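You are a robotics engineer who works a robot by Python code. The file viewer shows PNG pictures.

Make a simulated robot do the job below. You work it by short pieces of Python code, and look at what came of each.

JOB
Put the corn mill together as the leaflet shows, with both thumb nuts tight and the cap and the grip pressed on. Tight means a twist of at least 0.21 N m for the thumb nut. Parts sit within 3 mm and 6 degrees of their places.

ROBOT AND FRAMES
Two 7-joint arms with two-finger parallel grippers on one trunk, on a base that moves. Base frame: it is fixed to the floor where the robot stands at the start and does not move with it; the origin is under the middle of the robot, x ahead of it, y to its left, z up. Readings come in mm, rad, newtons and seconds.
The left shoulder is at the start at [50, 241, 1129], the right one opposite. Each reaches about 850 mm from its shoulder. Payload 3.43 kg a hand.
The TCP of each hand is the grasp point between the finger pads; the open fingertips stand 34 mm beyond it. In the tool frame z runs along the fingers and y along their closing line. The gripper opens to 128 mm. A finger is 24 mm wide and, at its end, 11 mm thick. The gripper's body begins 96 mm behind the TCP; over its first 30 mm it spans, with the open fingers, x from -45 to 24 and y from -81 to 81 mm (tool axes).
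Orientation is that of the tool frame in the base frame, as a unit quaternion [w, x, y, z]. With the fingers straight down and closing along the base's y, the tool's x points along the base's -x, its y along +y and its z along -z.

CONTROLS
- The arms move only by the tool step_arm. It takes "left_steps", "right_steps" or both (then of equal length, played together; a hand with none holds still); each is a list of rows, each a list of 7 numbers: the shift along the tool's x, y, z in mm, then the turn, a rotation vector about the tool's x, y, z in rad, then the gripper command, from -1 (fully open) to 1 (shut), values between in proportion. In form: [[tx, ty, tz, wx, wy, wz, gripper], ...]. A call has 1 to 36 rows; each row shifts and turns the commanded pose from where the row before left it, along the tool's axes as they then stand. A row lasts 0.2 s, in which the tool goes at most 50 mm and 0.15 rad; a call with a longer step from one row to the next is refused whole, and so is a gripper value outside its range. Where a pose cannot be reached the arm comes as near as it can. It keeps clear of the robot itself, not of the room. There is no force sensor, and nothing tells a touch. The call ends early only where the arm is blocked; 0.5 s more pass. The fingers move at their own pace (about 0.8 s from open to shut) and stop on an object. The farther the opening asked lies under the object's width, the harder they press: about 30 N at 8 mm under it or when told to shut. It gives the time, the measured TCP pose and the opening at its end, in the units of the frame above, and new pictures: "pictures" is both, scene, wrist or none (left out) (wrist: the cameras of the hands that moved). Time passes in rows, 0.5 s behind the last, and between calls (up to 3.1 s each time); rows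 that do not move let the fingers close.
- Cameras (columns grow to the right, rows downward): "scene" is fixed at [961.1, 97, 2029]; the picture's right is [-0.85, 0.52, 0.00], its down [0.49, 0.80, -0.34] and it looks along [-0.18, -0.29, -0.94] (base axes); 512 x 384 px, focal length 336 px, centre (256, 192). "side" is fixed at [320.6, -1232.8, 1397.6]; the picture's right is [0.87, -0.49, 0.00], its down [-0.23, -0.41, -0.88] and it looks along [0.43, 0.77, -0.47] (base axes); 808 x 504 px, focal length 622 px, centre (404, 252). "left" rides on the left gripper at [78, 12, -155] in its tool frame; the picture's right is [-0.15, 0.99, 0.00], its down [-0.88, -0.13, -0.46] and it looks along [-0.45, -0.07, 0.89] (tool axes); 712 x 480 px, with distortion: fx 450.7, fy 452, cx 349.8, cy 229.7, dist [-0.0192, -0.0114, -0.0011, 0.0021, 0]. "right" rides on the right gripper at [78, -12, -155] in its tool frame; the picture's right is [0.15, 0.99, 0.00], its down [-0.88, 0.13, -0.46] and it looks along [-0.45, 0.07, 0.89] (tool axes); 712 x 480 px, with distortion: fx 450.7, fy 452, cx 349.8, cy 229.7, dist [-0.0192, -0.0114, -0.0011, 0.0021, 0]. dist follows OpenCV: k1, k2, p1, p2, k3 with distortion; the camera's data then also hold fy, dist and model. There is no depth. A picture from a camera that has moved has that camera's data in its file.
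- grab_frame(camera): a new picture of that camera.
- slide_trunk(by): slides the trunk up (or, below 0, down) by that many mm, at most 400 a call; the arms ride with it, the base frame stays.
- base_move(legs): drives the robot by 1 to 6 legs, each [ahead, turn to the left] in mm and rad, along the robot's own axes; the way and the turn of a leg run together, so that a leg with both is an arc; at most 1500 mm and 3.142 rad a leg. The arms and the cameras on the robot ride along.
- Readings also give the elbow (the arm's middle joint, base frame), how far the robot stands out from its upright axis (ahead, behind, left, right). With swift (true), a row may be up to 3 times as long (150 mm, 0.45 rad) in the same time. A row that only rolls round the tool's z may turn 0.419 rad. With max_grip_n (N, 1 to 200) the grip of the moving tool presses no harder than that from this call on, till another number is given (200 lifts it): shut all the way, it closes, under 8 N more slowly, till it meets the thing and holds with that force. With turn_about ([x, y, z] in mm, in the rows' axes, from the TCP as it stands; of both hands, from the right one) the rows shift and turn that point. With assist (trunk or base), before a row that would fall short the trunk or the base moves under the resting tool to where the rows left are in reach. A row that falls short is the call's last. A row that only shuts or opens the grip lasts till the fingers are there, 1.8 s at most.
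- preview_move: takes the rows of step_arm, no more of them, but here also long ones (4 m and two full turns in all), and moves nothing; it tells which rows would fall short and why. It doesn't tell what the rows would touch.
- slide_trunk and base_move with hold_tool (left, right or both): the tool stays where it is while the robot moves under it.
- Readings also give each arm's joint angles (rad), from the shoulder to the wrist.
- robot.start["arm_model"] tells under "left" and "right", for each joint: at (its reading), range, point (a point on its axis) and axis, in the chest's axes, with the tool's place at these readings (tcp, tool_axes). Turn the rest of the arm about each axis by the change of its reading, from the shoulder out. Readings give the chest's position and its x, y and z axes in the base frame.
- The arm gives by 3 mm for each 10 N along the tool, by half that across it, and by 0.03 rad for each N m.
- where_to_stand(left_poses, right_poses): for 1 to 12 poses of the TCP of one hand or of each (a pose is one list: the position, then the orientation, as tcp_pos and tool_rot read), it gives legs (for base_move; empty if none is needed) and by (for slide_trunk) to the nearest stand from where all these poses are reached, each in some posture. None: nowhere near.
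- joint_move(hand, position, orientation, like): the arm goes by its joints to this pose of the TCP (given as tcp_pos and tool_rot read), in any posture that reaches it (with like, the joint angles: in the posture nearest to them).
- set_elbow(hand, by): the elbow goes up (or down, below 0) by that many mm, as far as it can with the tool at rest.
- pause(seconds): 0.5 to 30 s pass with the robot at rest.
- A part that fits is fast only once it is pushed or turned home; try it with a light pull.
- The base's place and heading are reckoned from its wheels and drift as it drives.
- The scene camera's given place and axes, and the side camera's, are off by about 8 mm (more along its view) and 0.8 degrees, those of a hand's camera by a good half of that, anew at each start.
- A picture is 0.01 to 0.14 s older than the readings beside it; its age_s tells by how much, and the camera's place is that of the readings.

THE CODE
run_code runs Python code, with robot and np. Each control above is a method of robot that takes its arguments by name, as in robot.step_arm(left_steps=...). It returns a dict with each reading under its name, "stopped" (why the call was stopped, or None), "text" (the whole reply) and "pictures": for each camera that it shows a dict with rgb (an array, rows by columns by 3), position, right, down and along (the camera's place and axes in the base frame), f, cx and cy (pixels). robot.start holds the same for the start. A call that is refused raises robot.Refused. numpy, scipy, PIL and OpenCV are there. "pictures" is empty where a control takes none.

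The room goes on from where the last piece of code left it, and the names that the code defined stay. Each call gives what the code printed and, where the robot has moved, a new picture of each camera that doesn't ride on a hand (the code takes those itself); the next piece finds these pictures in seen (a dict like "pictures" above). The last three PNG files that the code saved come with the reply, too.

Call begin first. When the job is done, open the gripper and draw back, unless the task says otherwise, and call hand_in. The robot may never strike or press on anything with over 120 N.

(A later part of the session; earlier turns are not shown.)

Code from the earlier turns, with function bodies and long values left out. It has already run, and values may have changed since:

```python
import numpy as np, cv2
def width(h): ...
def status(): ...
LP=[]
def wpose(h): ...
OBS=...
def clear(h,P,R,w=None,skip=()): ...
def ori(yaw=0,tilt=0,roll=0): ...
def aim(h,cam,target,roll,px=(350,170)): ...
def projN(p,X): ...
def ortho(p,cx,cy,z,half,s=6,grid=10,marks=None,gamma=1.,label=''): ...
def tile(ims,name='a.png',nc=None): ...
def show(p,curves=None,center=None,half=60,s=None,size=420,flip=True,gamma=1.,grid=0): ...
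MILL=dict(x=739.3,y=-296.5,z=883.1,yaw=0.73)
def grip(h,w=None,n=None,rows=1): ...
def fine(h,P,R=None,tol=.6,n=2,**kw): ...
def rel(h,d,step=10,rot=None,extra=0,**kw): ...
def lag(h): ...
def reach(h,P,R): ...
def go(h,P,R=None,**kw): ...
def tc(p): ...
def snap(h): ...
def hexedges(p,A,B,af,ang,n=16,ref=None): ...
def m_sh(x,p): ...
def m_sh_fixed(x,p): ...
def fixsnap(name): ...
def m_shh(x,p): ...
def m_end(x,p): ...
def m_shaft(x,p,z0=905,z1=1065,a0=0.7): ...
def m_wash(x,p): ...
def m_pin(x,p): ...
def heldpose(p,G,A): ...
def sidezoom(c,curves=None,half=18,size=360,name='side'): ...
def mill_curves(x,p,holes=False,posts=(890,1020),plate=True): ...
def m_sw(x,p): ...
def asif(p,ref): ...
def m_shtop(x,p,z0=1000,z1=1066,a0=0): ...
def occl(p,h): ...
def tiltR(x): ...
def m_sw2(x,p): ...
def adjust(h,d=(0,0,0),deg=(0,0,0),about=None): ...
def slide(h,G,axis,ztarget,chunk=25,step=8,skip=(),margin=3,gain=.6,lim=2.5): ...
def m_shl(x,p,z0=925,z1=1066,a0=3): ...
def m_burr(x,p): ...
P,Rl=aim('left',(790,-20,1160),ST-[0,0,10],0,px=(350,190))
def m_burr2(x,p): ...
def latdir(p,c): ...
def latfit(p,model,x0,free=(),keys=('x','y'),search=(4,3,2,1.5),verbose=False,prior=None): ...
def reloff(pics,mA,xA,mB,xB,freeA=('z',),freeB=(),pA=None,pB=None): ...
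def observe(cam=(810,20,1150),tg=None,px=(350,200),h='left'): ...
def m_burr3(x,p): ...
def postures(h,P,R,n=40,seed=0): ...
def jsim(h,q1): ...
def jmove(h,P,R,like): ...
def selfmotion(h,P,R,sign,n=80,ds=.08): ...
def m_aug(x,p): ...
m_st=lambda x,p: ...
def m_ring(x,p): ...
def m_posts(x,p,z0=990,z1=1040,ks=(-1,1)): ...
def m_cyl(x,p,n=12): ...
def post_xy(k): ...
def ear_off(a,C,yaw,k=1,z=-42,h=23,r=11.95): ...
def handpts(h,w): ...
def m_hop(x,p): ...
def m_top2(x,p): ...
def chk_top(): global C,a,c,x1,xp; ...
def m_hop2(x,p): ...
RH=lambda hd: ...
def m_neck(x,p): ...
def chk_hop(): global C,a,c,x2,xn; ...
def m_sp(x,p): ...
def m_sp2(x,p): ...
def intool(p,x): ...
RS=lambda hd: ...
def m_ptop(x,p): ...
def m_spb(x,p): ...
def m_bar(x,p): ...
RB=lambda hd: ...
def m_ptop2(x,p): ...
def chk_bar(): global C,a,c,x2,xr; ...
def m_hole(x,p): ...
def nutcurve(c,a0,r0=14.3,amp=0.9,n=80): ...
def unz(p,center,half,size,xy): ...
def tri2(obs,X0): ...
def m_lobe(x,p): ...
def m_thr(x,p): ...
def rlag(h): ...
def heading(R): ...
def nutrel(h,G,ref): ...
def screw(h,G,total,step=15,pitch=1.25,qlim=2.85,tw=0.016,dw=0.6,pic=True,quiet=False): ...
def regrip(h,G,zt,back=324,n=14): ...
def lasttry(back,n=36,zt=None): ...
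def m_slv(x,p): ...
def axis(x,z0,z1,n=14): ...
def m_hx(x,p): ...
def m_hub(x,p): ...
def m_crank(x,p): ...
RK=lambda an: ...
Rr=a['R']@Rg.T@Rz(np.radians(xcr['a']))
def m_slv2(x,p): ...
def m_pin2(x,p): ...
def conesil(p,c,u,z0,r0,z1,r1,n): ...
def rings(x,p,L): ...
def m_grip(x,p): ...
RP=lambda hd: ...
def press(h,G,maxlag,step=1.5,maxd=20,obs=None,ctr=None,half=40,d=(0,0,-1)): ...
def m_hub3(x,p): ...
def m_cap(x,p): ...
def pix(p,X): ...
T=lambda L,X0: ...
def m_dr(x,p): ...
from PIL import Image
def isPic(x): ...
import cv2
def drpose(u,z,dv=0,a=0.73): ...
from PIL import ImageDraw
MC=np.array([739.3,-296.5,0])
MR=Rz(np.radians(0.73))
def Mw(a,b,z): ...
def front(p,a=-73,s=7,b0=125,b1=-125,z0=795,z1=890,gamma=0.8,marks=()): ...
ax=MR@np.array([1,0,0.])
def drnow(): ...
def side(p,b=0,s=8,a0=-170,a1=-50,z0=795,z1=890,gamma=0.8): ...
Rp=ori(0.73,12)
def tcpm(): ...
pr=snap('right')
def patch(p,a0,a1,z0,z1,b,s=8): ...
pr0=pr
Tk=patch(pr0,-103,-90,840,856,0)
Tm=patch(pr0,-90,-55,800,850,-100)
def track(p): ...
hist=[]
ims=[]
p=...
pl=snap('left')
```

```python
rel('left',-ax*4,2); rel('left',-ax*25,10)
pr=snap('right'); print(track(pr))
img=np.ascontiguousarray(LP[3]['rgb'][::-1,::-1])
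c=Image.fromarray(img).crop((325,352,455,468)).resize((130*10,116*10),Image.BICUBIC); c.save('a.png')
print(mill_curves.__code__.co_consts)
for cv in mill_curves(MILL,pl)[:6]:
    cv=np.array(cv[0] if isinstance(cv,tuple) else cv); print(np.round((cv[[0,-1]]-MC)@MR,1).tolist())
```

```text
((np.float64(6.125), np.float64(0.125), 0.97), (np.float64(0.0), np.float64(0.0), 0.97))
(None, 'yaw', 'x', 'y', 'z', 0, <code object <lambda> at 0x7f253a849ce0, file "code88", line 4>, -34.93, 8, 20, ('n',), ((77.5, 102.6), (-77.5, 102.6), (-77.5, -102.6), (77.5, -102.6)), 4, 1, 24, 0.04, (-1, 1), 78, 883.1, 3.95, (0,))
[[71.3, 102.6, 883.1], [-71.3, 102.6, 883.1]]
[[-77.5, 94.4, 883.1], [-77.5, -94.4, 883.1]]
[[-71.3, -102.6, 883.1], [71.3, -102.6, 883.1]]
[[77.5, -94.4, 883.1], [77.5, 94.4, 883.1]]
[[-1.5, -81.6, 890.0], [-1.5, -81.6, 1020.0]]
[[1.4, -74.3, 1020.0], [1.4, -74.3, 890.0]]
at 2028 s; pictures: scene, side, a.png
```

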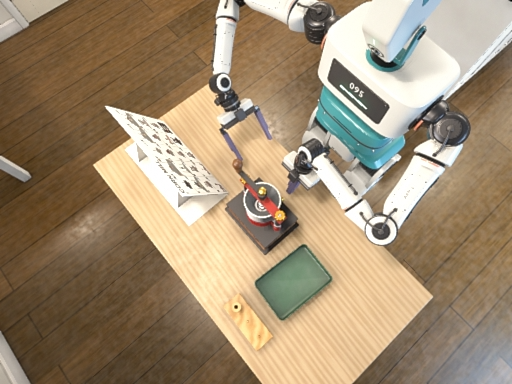

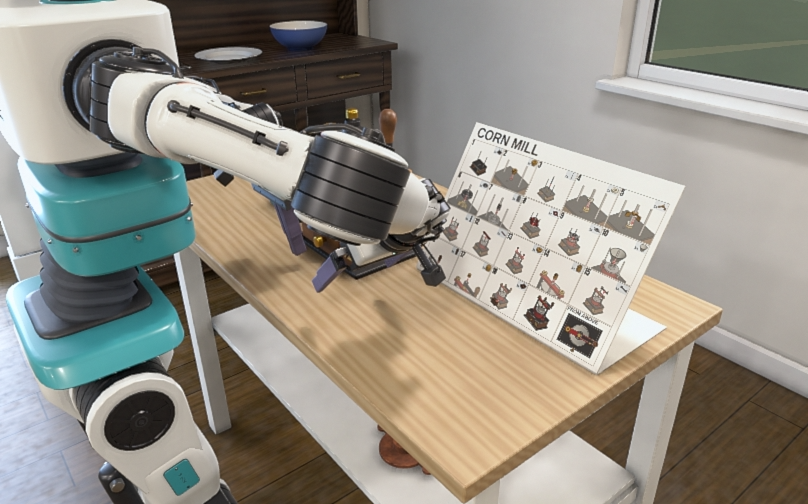

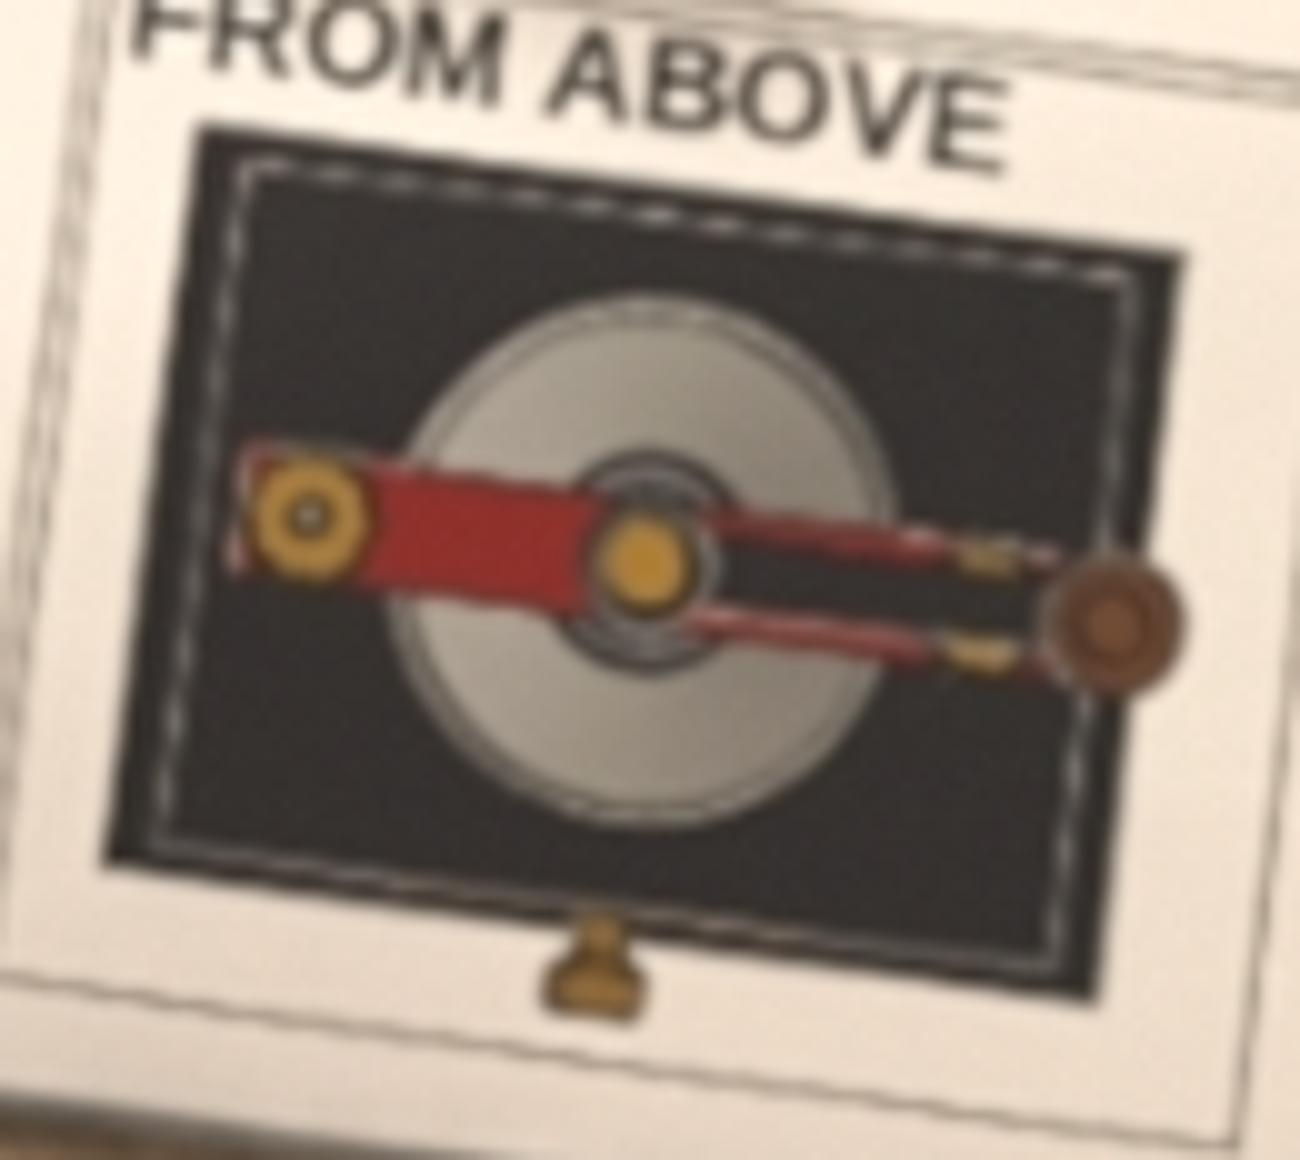

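```python
src=np.array([[247,165],[1130,278],[1057,968],[158,845]],float)/10+[325,352]-0.5
dst=np.array([[-102.6,-77.5],[102.6,-77.5],[102.6,77.5],[-102.6,77.5]])
s=6; off=np.array([135,100.])
Hh=cv2.getPerspectiveTransform(src.astype(np.float32),((dst+off)*s).astype(np.float32))
R_=cv2.warpPerspective(img,Hh,(270*s,215*s),flags=cv2.INTER_CUBIC)
im=Image.fromarray((255*(R_/255.)**0.7).astype(np.uint8)); d=ImageDraw.Draw(im)
for x in range(-130,131,10):
    d.text(((x+off[0])*s+2,2),str(x),fill=(0,120,0))
    for y in range(-100,115,10):
        X,Y=(x+off[0])*s,(y+off[1])*s; d.ellipse([X-1,Y-1,X+1,Y+1],fill=(0,255,0))
for y in range(-100,115,10): d.text((2,(y+off[1])*s),str(y),fill=(0,120,0))
im.save('a.png')
for x0,x1 in[(-6,6),(-45,-20),(20,45),(-95,-60),(60,95)]:
    prof=R_[:,int((x0+off[0])*s):int((x1+off[0])*s)].mean(1)
    print((x0,x1),[(y,tuple(prof[int((y+off[1])*s)].astype(int)[[0,2]].tolist())) for y in range(74,108,1) if (x0==-6 and y>94) or (x0!=-6 and y<90)])
```

```text
(-6, 6) [(95, (136, 56)), (96, (139, 58)), (97, (138, 59)), (98, (132, 57)), (99, (124, 56)), (100, (122, 63)), (101, (131, 80)), (102, (154, 110)), (103, (183, 144)), (104, (212, 175)), (105, (229, 194)), (106, (237, 202)), (107, (239, 203))]
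(-45, -20) [(74, (56, 46)), (75, (64, 52)), (76, (74, 61)), (77, (85, 71)), (78, (91, 76)), (79, (88, 71)), (80, (76, 60)), (81, (70, 53)), (82, (77, 59)), (83, (102, 81)), (84, (137, 114)), (85, (175, 148)), (86, (205, 176)), (87, (223, 192)), (88, (233, 200)), (89, (236, 200))]
(20, 45) [(74, (56, 46)), (75, (65, 53)), (76, (79, 64)), (77, (94, 78)), (78, (103, 85)), (79, (98, 79)), (80, (83, 64)), (81, (72, 53)), (82, (75, 56)), (83, (95, 75)), (84, (128, 105)), (85, (166, 140)), (86, (198, 169)), (87, (220, 188)), (88, (233, 199)), (89, (237, 202))]
(-95, -60) [(74, (58, 49)), (75, (66, 57)), (76, (78, 67)), (77, (87, 76)), (78, (89, 77)), (79, (80, 69)), (80, (68, 56)), (81, (63, 49)), (82, (72, 56)), (83, (97, 78)), (84, (132, 110)), (85, (169, 144)), (86, (200, 172)), (87, (220, 189)), (88, (230, 197)), (89, (234, 199))]
(60, 95) [(74, (56, 48)), (75, (63, 54)), (76, (72, 62)), (77, (80, 70)), (78, (85, 74)), (79, (81, 69)), (80, (71, 58)), (81, (64, 50)), (82, (71, 55)), (83, (96, 77)), (84, (132, 110)), (85, (172, 146)), (86, (205, 176)), (87, (227, 194)), (88, (236, 201)), (89, (239, 203))]
at 2028 s; pictures: a.png
```

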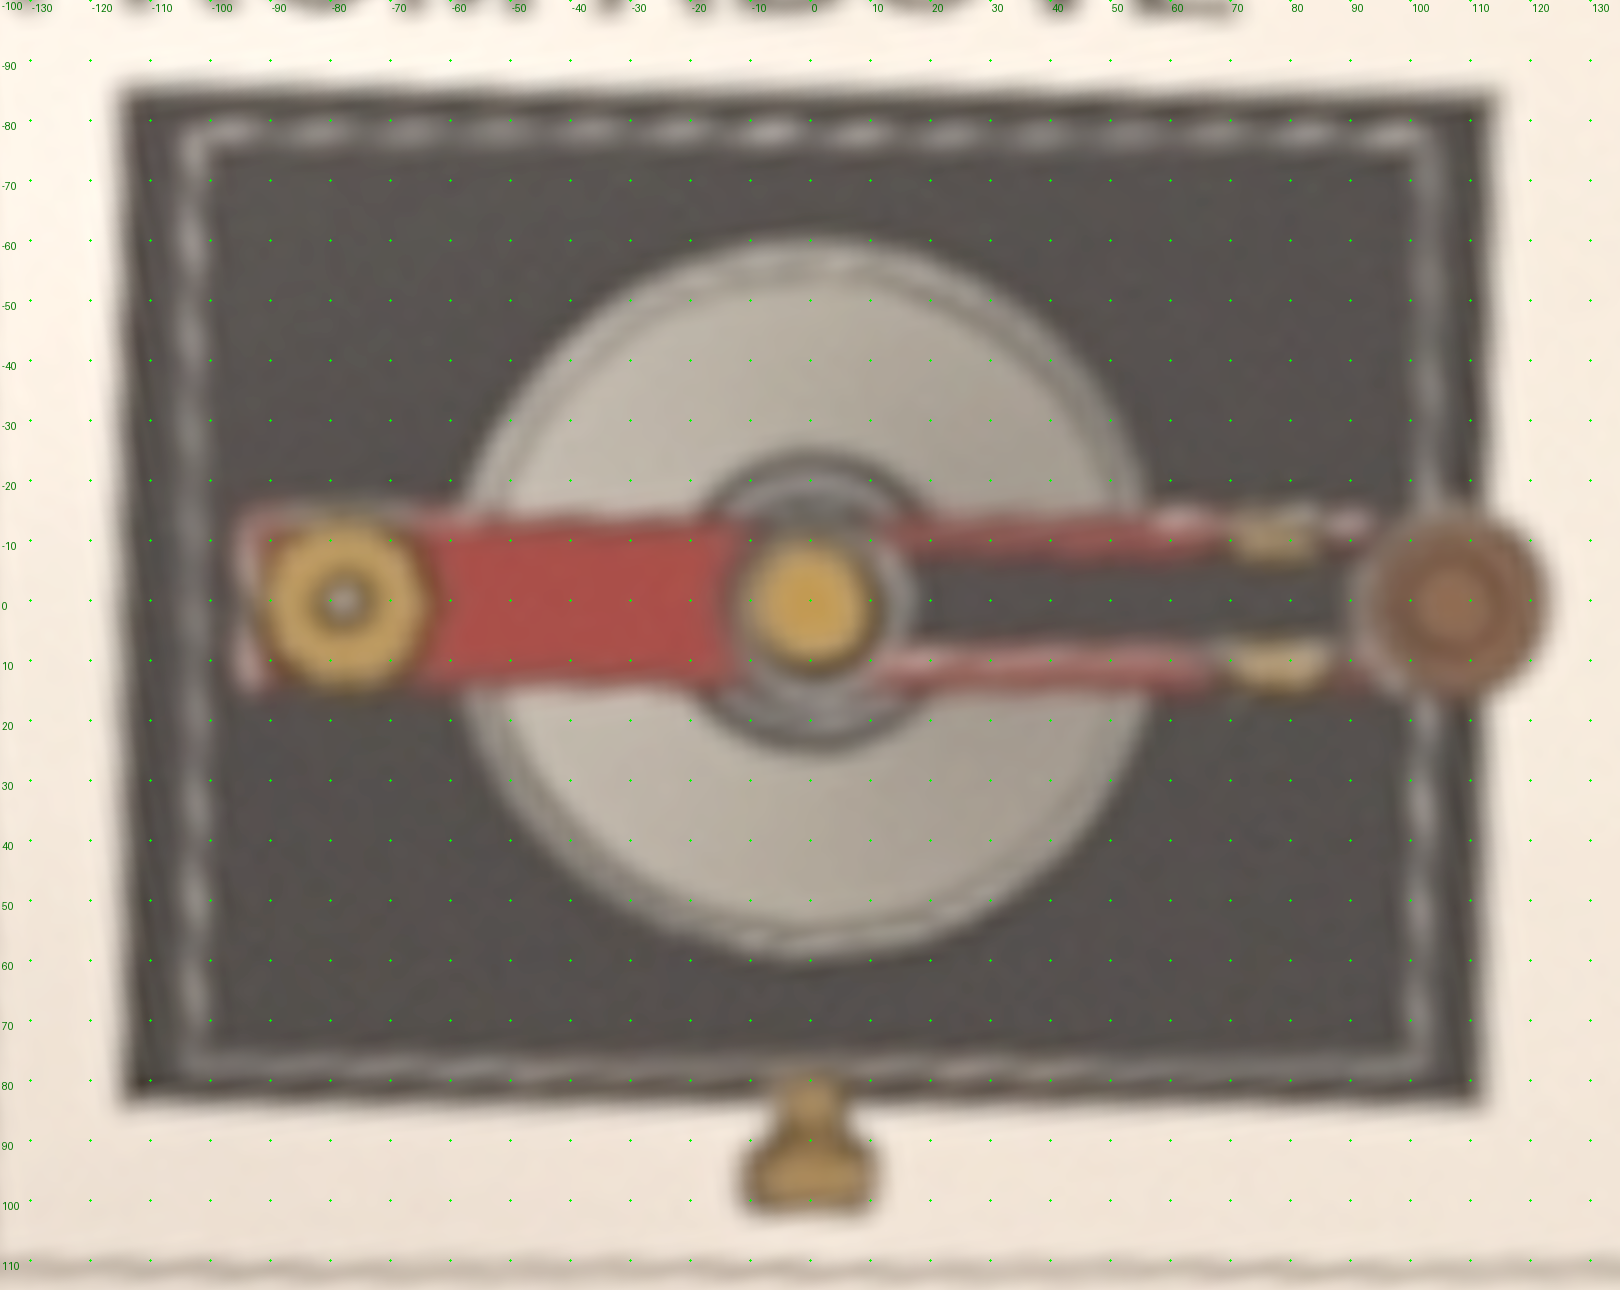

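```python
rel('left',-ax*15+np.array([0,0,10]),10)
grip('left',128,30); print(width('left'))
if width('left')<120: grip('left',128,30)
pl=snap('left'); pr=snap('right'); print(track(pr))
front(pl,a=-74.5).save('a.png')
tile([side(pr,0),side(pr,-49)],'b.png',2)
print(np.round(MR.T@(pl['position']-MC),1))
ortho(pl,660,-297.5,811.3,(45,125),s=7,gamma=0.7).save('c.png')
```

```text
128.0
((np.float64(6.125), np.float64(0.25), 0.97), (np.float64(0.0), np.float64(0.0), 0.98))
[-265.2   12.2 1004.4]
at 2030 s; pictures: scene, side, a.png, b.png, c.png
```

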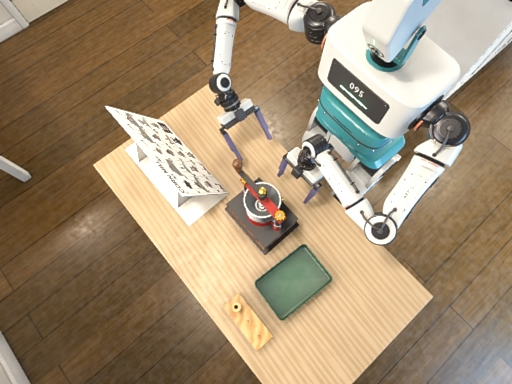

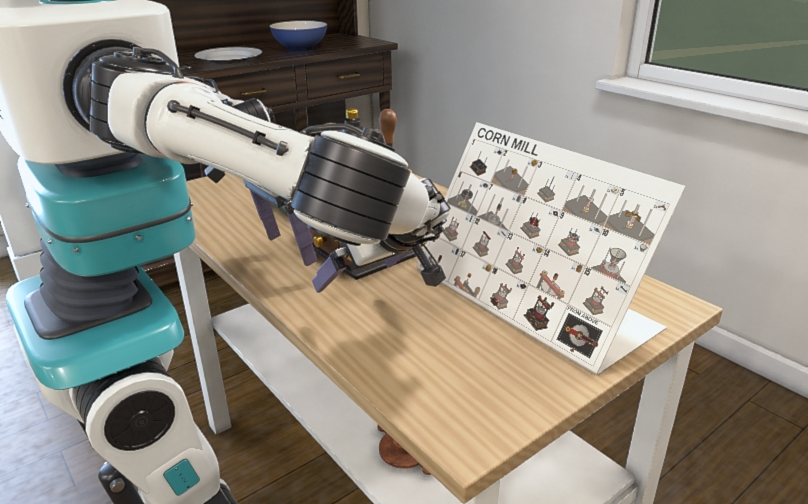

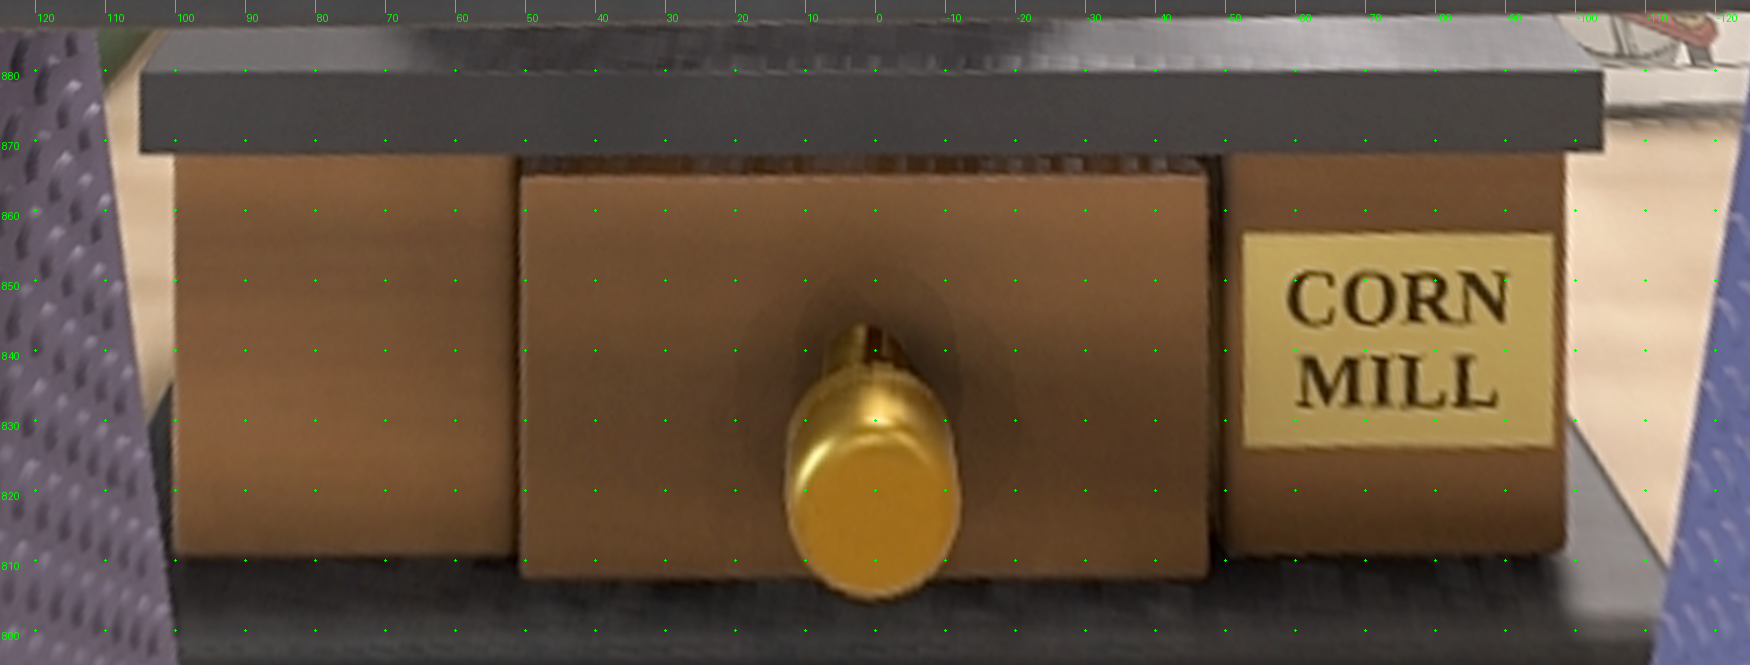

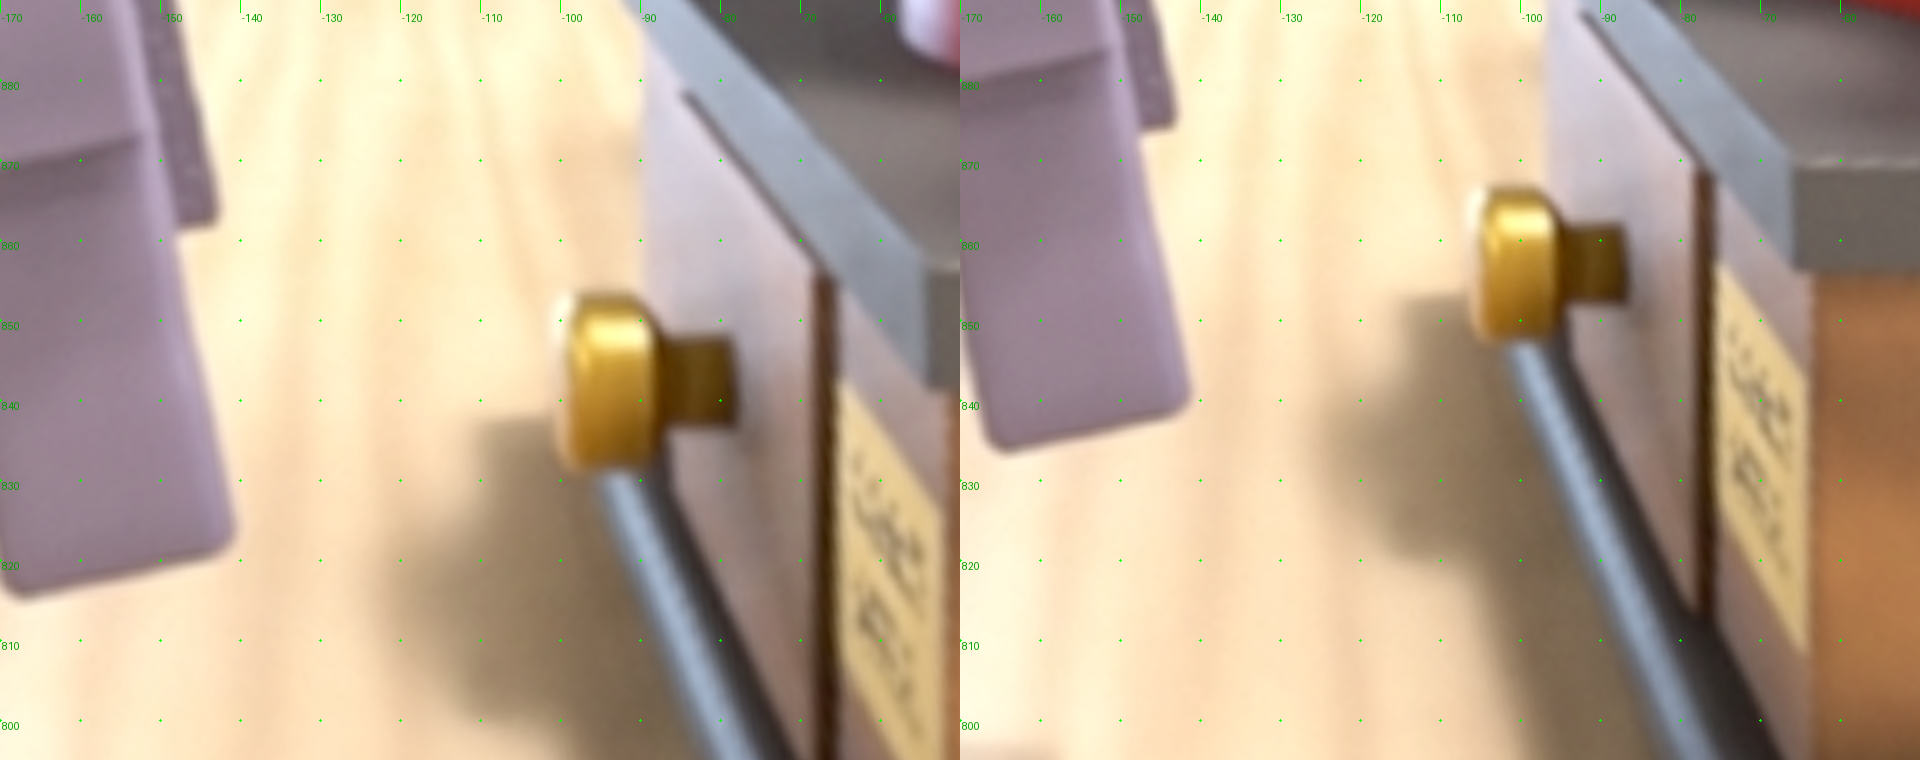

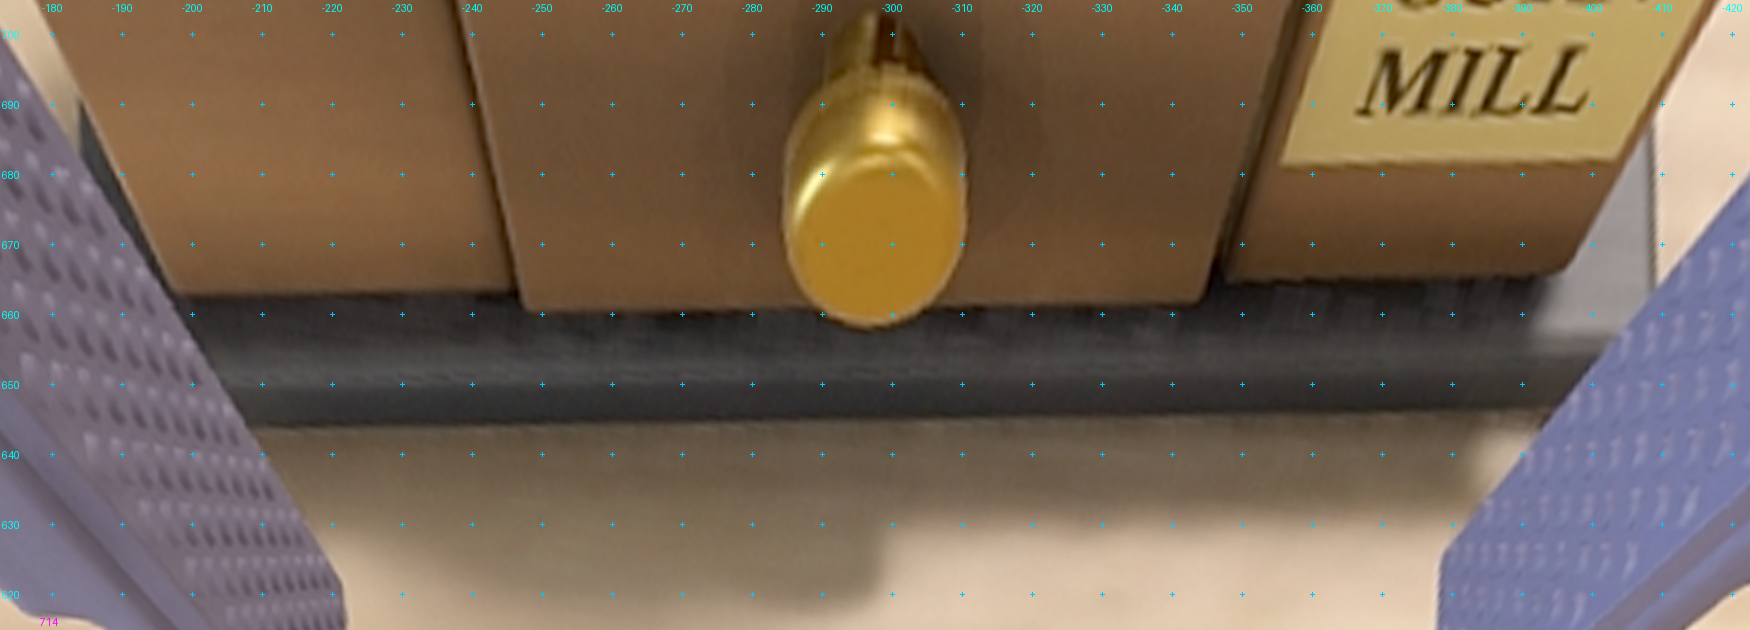

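```python
OBS['knob']=('box',(650,-297.5,839),(12,12,12))
go('right',(570,-600,980),ori(80,40))
go('left',(545,-280,960),ori(-10,15))
go('left',(560,-150,1060),ori(-45,35))
Pl,Rl=aim('left',(520,-20,1130),np.array([739,-297,960.]),0,px=(350,170))
print(Pl,heading(Rl),clear('left',Pl,Rl)[:2],reach('left',Pl,Rl))
go('left',Pl,Rl); f1=snap('left')
Pr,Rr=aim('right',(500,-600,1130),np.array([739,-297,960.]),0,px=(350,170))
print(Pr,heading(Rr),clear('right',Pr,Rr)[:2],reach('right',Pr,Rr))
go('right',Pr,Rr); f2=snap('right')
Image.fromarray(f1['rgb'][::-1,::-1]).resize((1424,960),Image.LANCZOS).save('a.png')
Image.fromarray(f2['rgb'][::-1,::-1]).resize((1424,960),Image.LANCZOS).save('b.png')
status()
```

```text
Traceback (most recent call last):
  File "code281", line 4, in <module>
    go('left',(560,-150,1060),ori(-45,35))
    ~~^^^^^^^^^^^^^^^^^^^^^^^^^^^^^^^^^^^^
RuntimeError: PREVIEW: left hand would fall short: row 2, 3, 4, 5, 6 (row 2: joint 4 at its end (1 is at the shoulder); short by 8.0 mm and 0.035 rad; the last pose is in reach with the trunk moved by -150.0 mm; with assist the robot looks for a place from which the rows are in reach)
at 2032 s; pictures: scene, side
```

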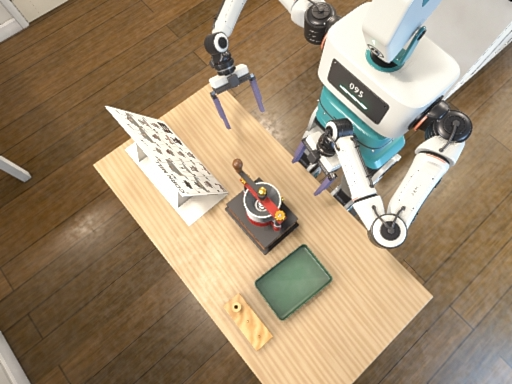

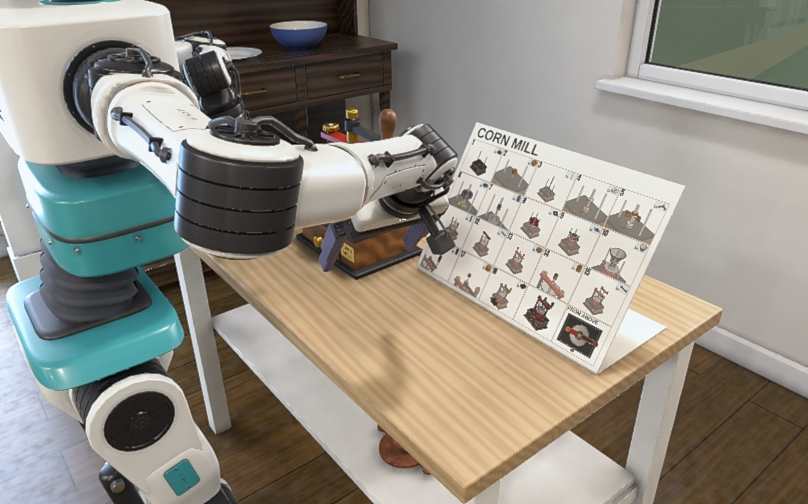

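```python
go('left',(565,-290,980),ori(-60,10))
go('left',(580,-200,1050),ori(-88,20))
go('left',(650,-100,1120),ori(-90,40))
Pl,Rl=aim('left',(640,50,1130),np.array([739,-297,960.]),0,px=(350,170))
print(Pl,heading(Rl),clear('left',Pl,Rl)[:2],reach('left',Pl,Rl))
go('left',Pl,Rl); f1=snap('left')
Image.fromarray(f1['rgb'][::-1,::-1]).resize((1424,960),Image.LANCZOS).save('a.png')
for cam in[(560,-640,1100),(580,-680,1080),(600,-680,1120)]:
    Pr,Rr=aim('right',cam,np.array([739,-297,960.]),0,px=(350,170))
    print(Pr,heading(Rr),clear('right',Pr,Rr)[:2],reach('right',Pr,Rr))
status()
```

```text
[ 683.66 -102.63 1081.89] -62.166641305976704 [(96.0, 'finger', 'bar'), (96.0, 'finger', 'nutL')] every row is in reach
[ 638.15 -497.05 1059.07] 49.23228697892959 [(86.6, 'finger', 'pin'), (89.9, 'finger', 'arm')] every row is in reach
[ 646.26 -528.62 1049.82] 53.11071092682216 [(108.9, 'finger', 'pin'), (112.8, 'finger', 'arm')] every row is in reach
[ 658.13 -529.05 1074.69] 57.24681863076433 [(103.7, 'finger', 'pin'), (109.7, 'finger', 'arm')] every row is in reach
left [796.7, 77.4, 1081.2] [0.286, 0.508, 0.772, -0.255] w 128.0 q [1.225, 1.299, -1.094, 1.983, 2.03, -1.11, -0.56] el [510.8, 407.8, 1198.6]
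right [672.7, -417.0, 981.5] [0.264, -0.595, 0.727, 0.218] w 128.2 q [1.464, 1.707, -1.698, 2.162, 2.105, -1.012, -1.18] el [367.0, -673.9, 1223.0]
base [350.5, -124.3, -0.017] chest [352.7, -123.0, 1225.1] trunk [-394.0, 7.0] out [519.0, 280.0, 602.0, 611.0] t 2039.1
at 2039 s; pictures: scene, side, a.png
```

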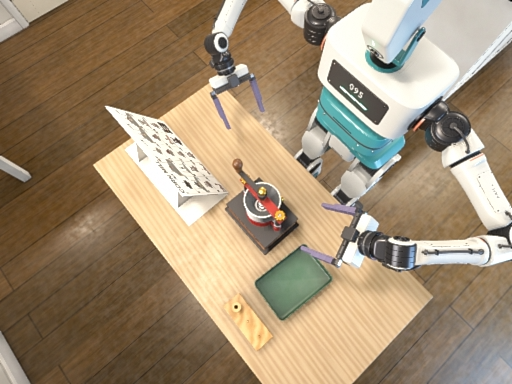

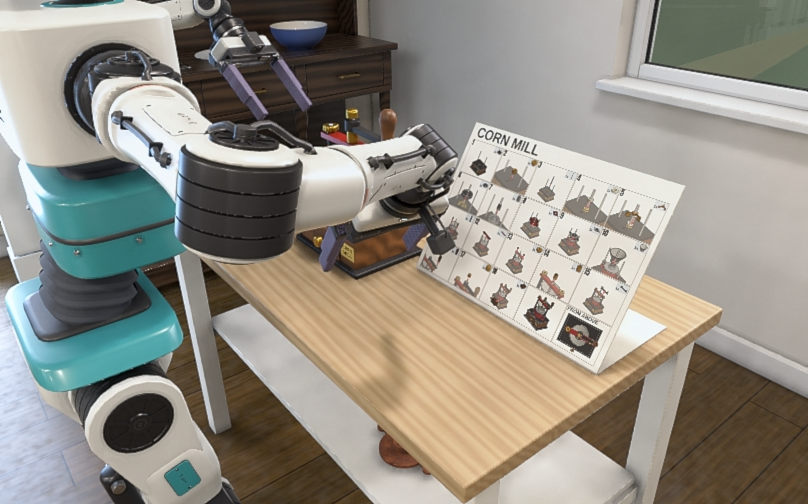

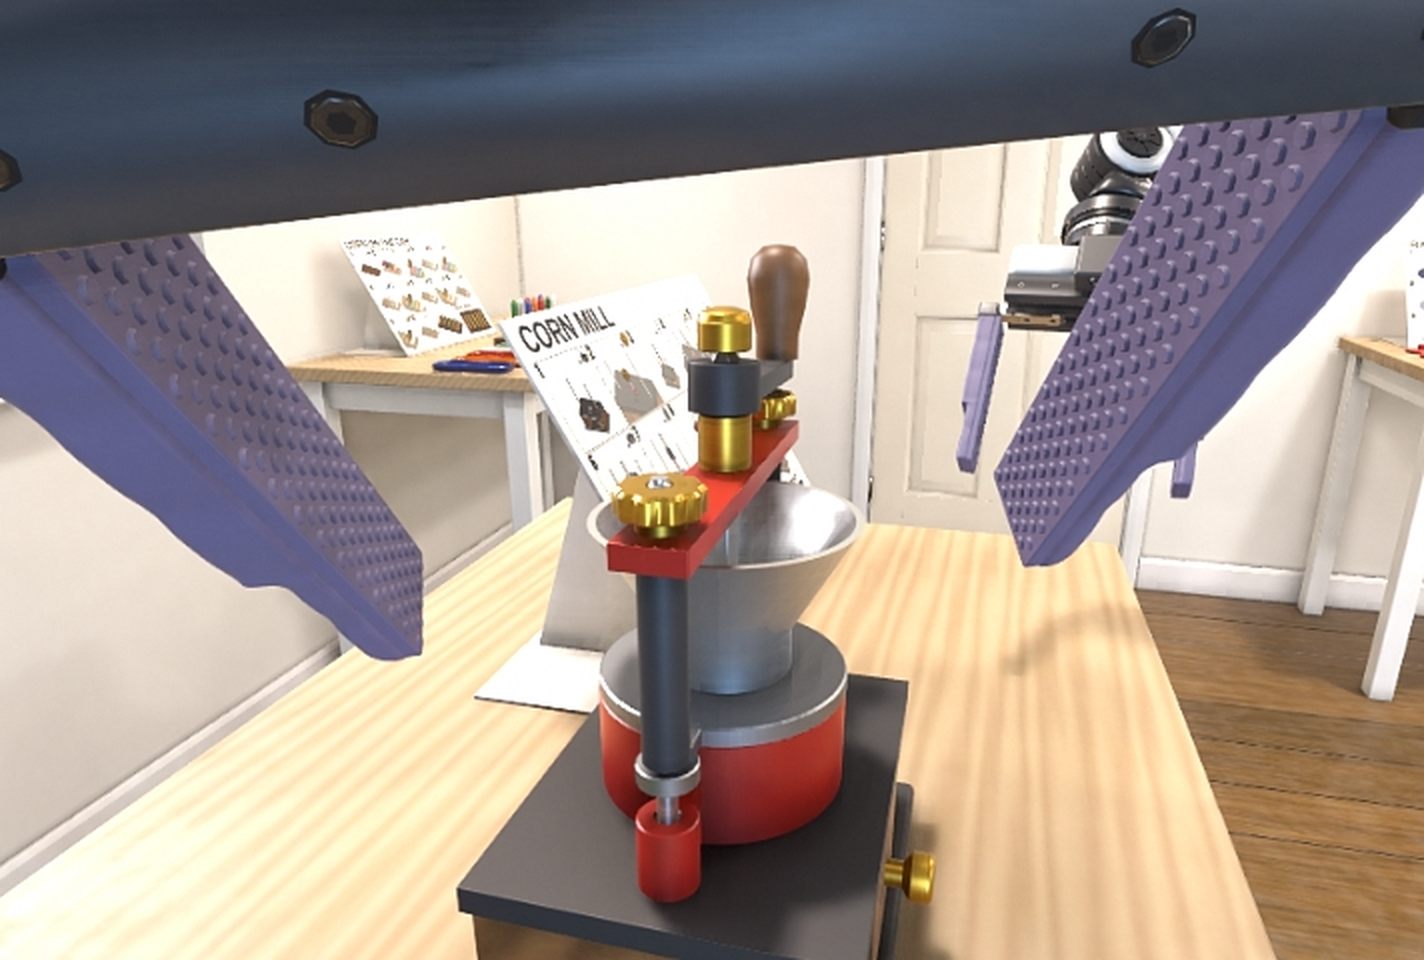

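```python
Pr,Rr=aim('right',(560,-640,1100),np.array([739,-297,960.]),0,px=(350,170))
go('right',Pr,Rr); f2=snap('right')
Image.fromarray(f2['rgb'][::-1,::-1]).resize((1424,960),Image.LANCZOS).save('b.png')
A=Image.fromarray(np.ascontiguousarray(LP[4]['rgb'][::-1,::-1])).crop((400,365,510,475)).resize((880,880),Image.LANCZOS)
tile([A,show(f2,None,center=(739,-310,960),half=190,size=880)],'a.png',2)
```

```text
at 2041 s; pictures: scene, side, b.png, a.png
```

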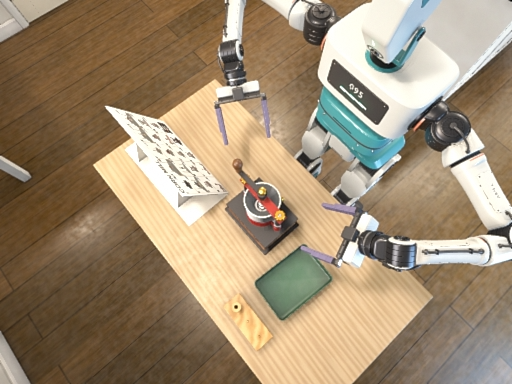

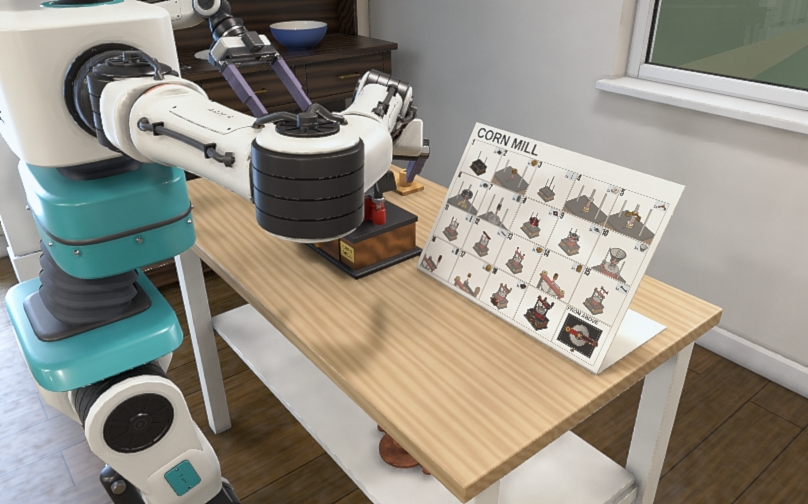

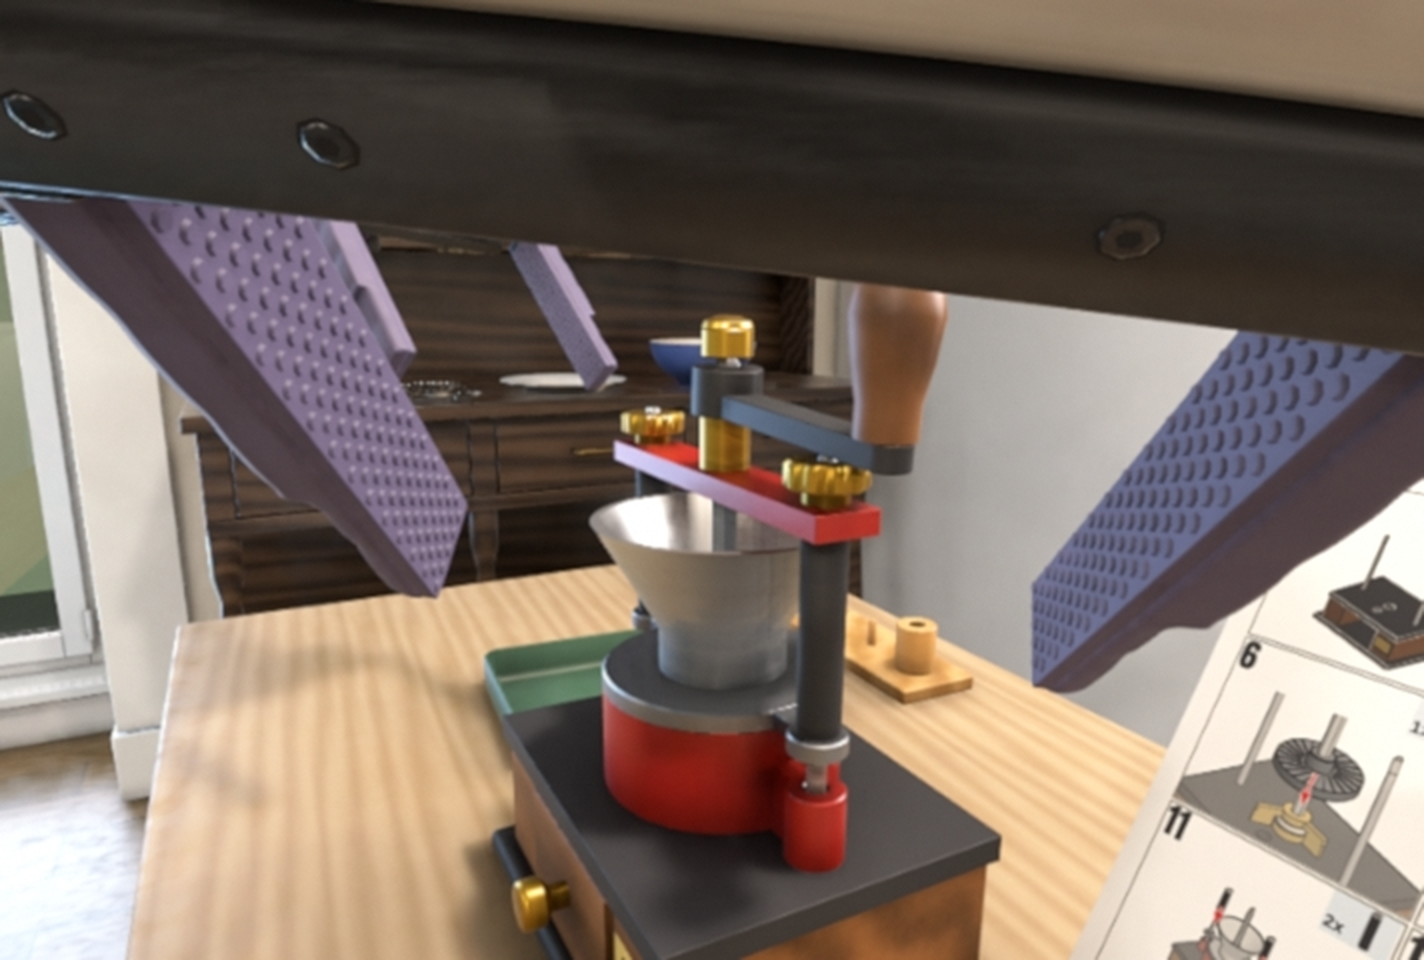

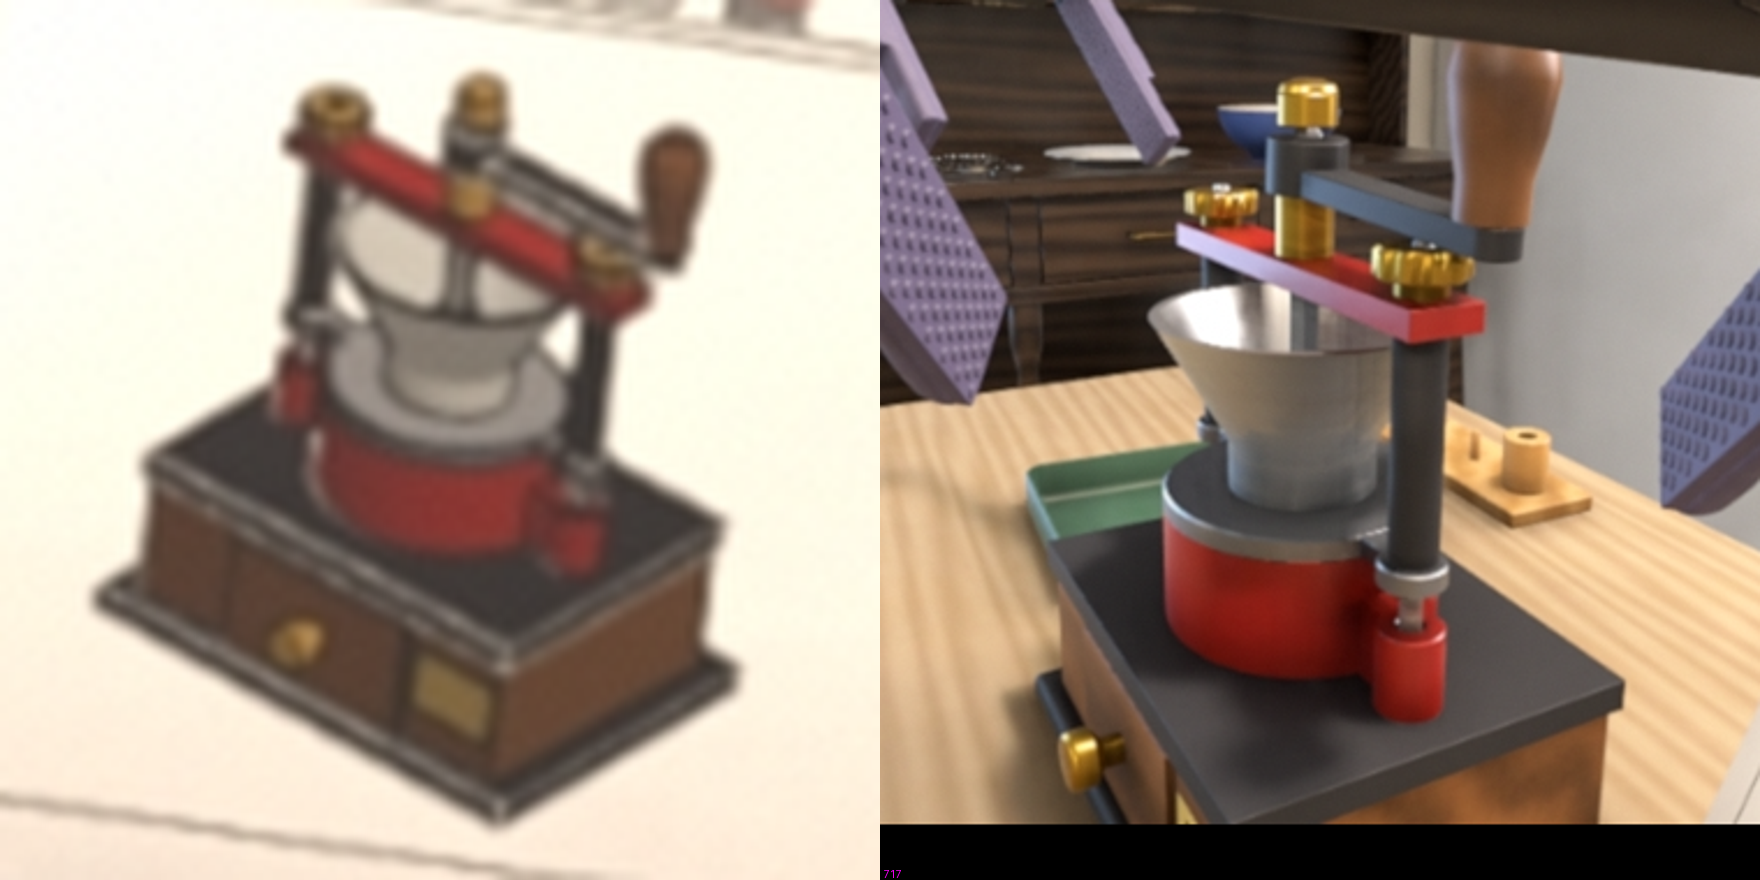

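```python
Lc=np.array(OBS['leaf'][1],float); LR=OBS['leaf'][3]; print(LR)
n_=LR[:,0]; ex=np.array([0,-1,0.]); ey=LR[:,2]
def leafpt(p,uv_flipped):
    # intersect by search
    from scipy.optimize import least_squares
    tgt=np.array([711-uv_flipped[0],479-uv_flipped[1]],float)
    return least_squares(lambda q: np.array(pix(p,Lc+q[0]*ex+q[1]*ey))-tgt,[0,0]).x
def leafrect(p,q,half=32,s=16):
    xs=np.arange(-half,half,1/s); X,Y=np.meshgrid(xs,-xs)
    pts=Lc+(q[0]+X.reshape(-1,1))*ex+(q[1]+Y.reshape(-1,1))*ey
    uv=np.array(projN(p,pts)).reshape(X.shape+(2,)).astype(np.float32)
    return cv2.remap(p['rgb'],uv[...,0],uv[...,1],cv2.INTER_CUBIC)
q4=leafpt(LP[4],(455,421)); q3=leafpt(LP[3],(264,391)); print(q4,q3)
I4=leafrect(LP[4],q4,30); I3=leafrect(LP[3],q3,30)
tile([Image.fromarray(I3),Image.fromarray(I4)],'a.png',2)
```

```text
[[ 0.87  0.    0.5 ]
 [ 0.    1.    0.  ]
 [-0.5   0.    0.87]]
[  76.27 -114.46] [  76.31 -114.95]
at 2041 s; pictures: a.png
```

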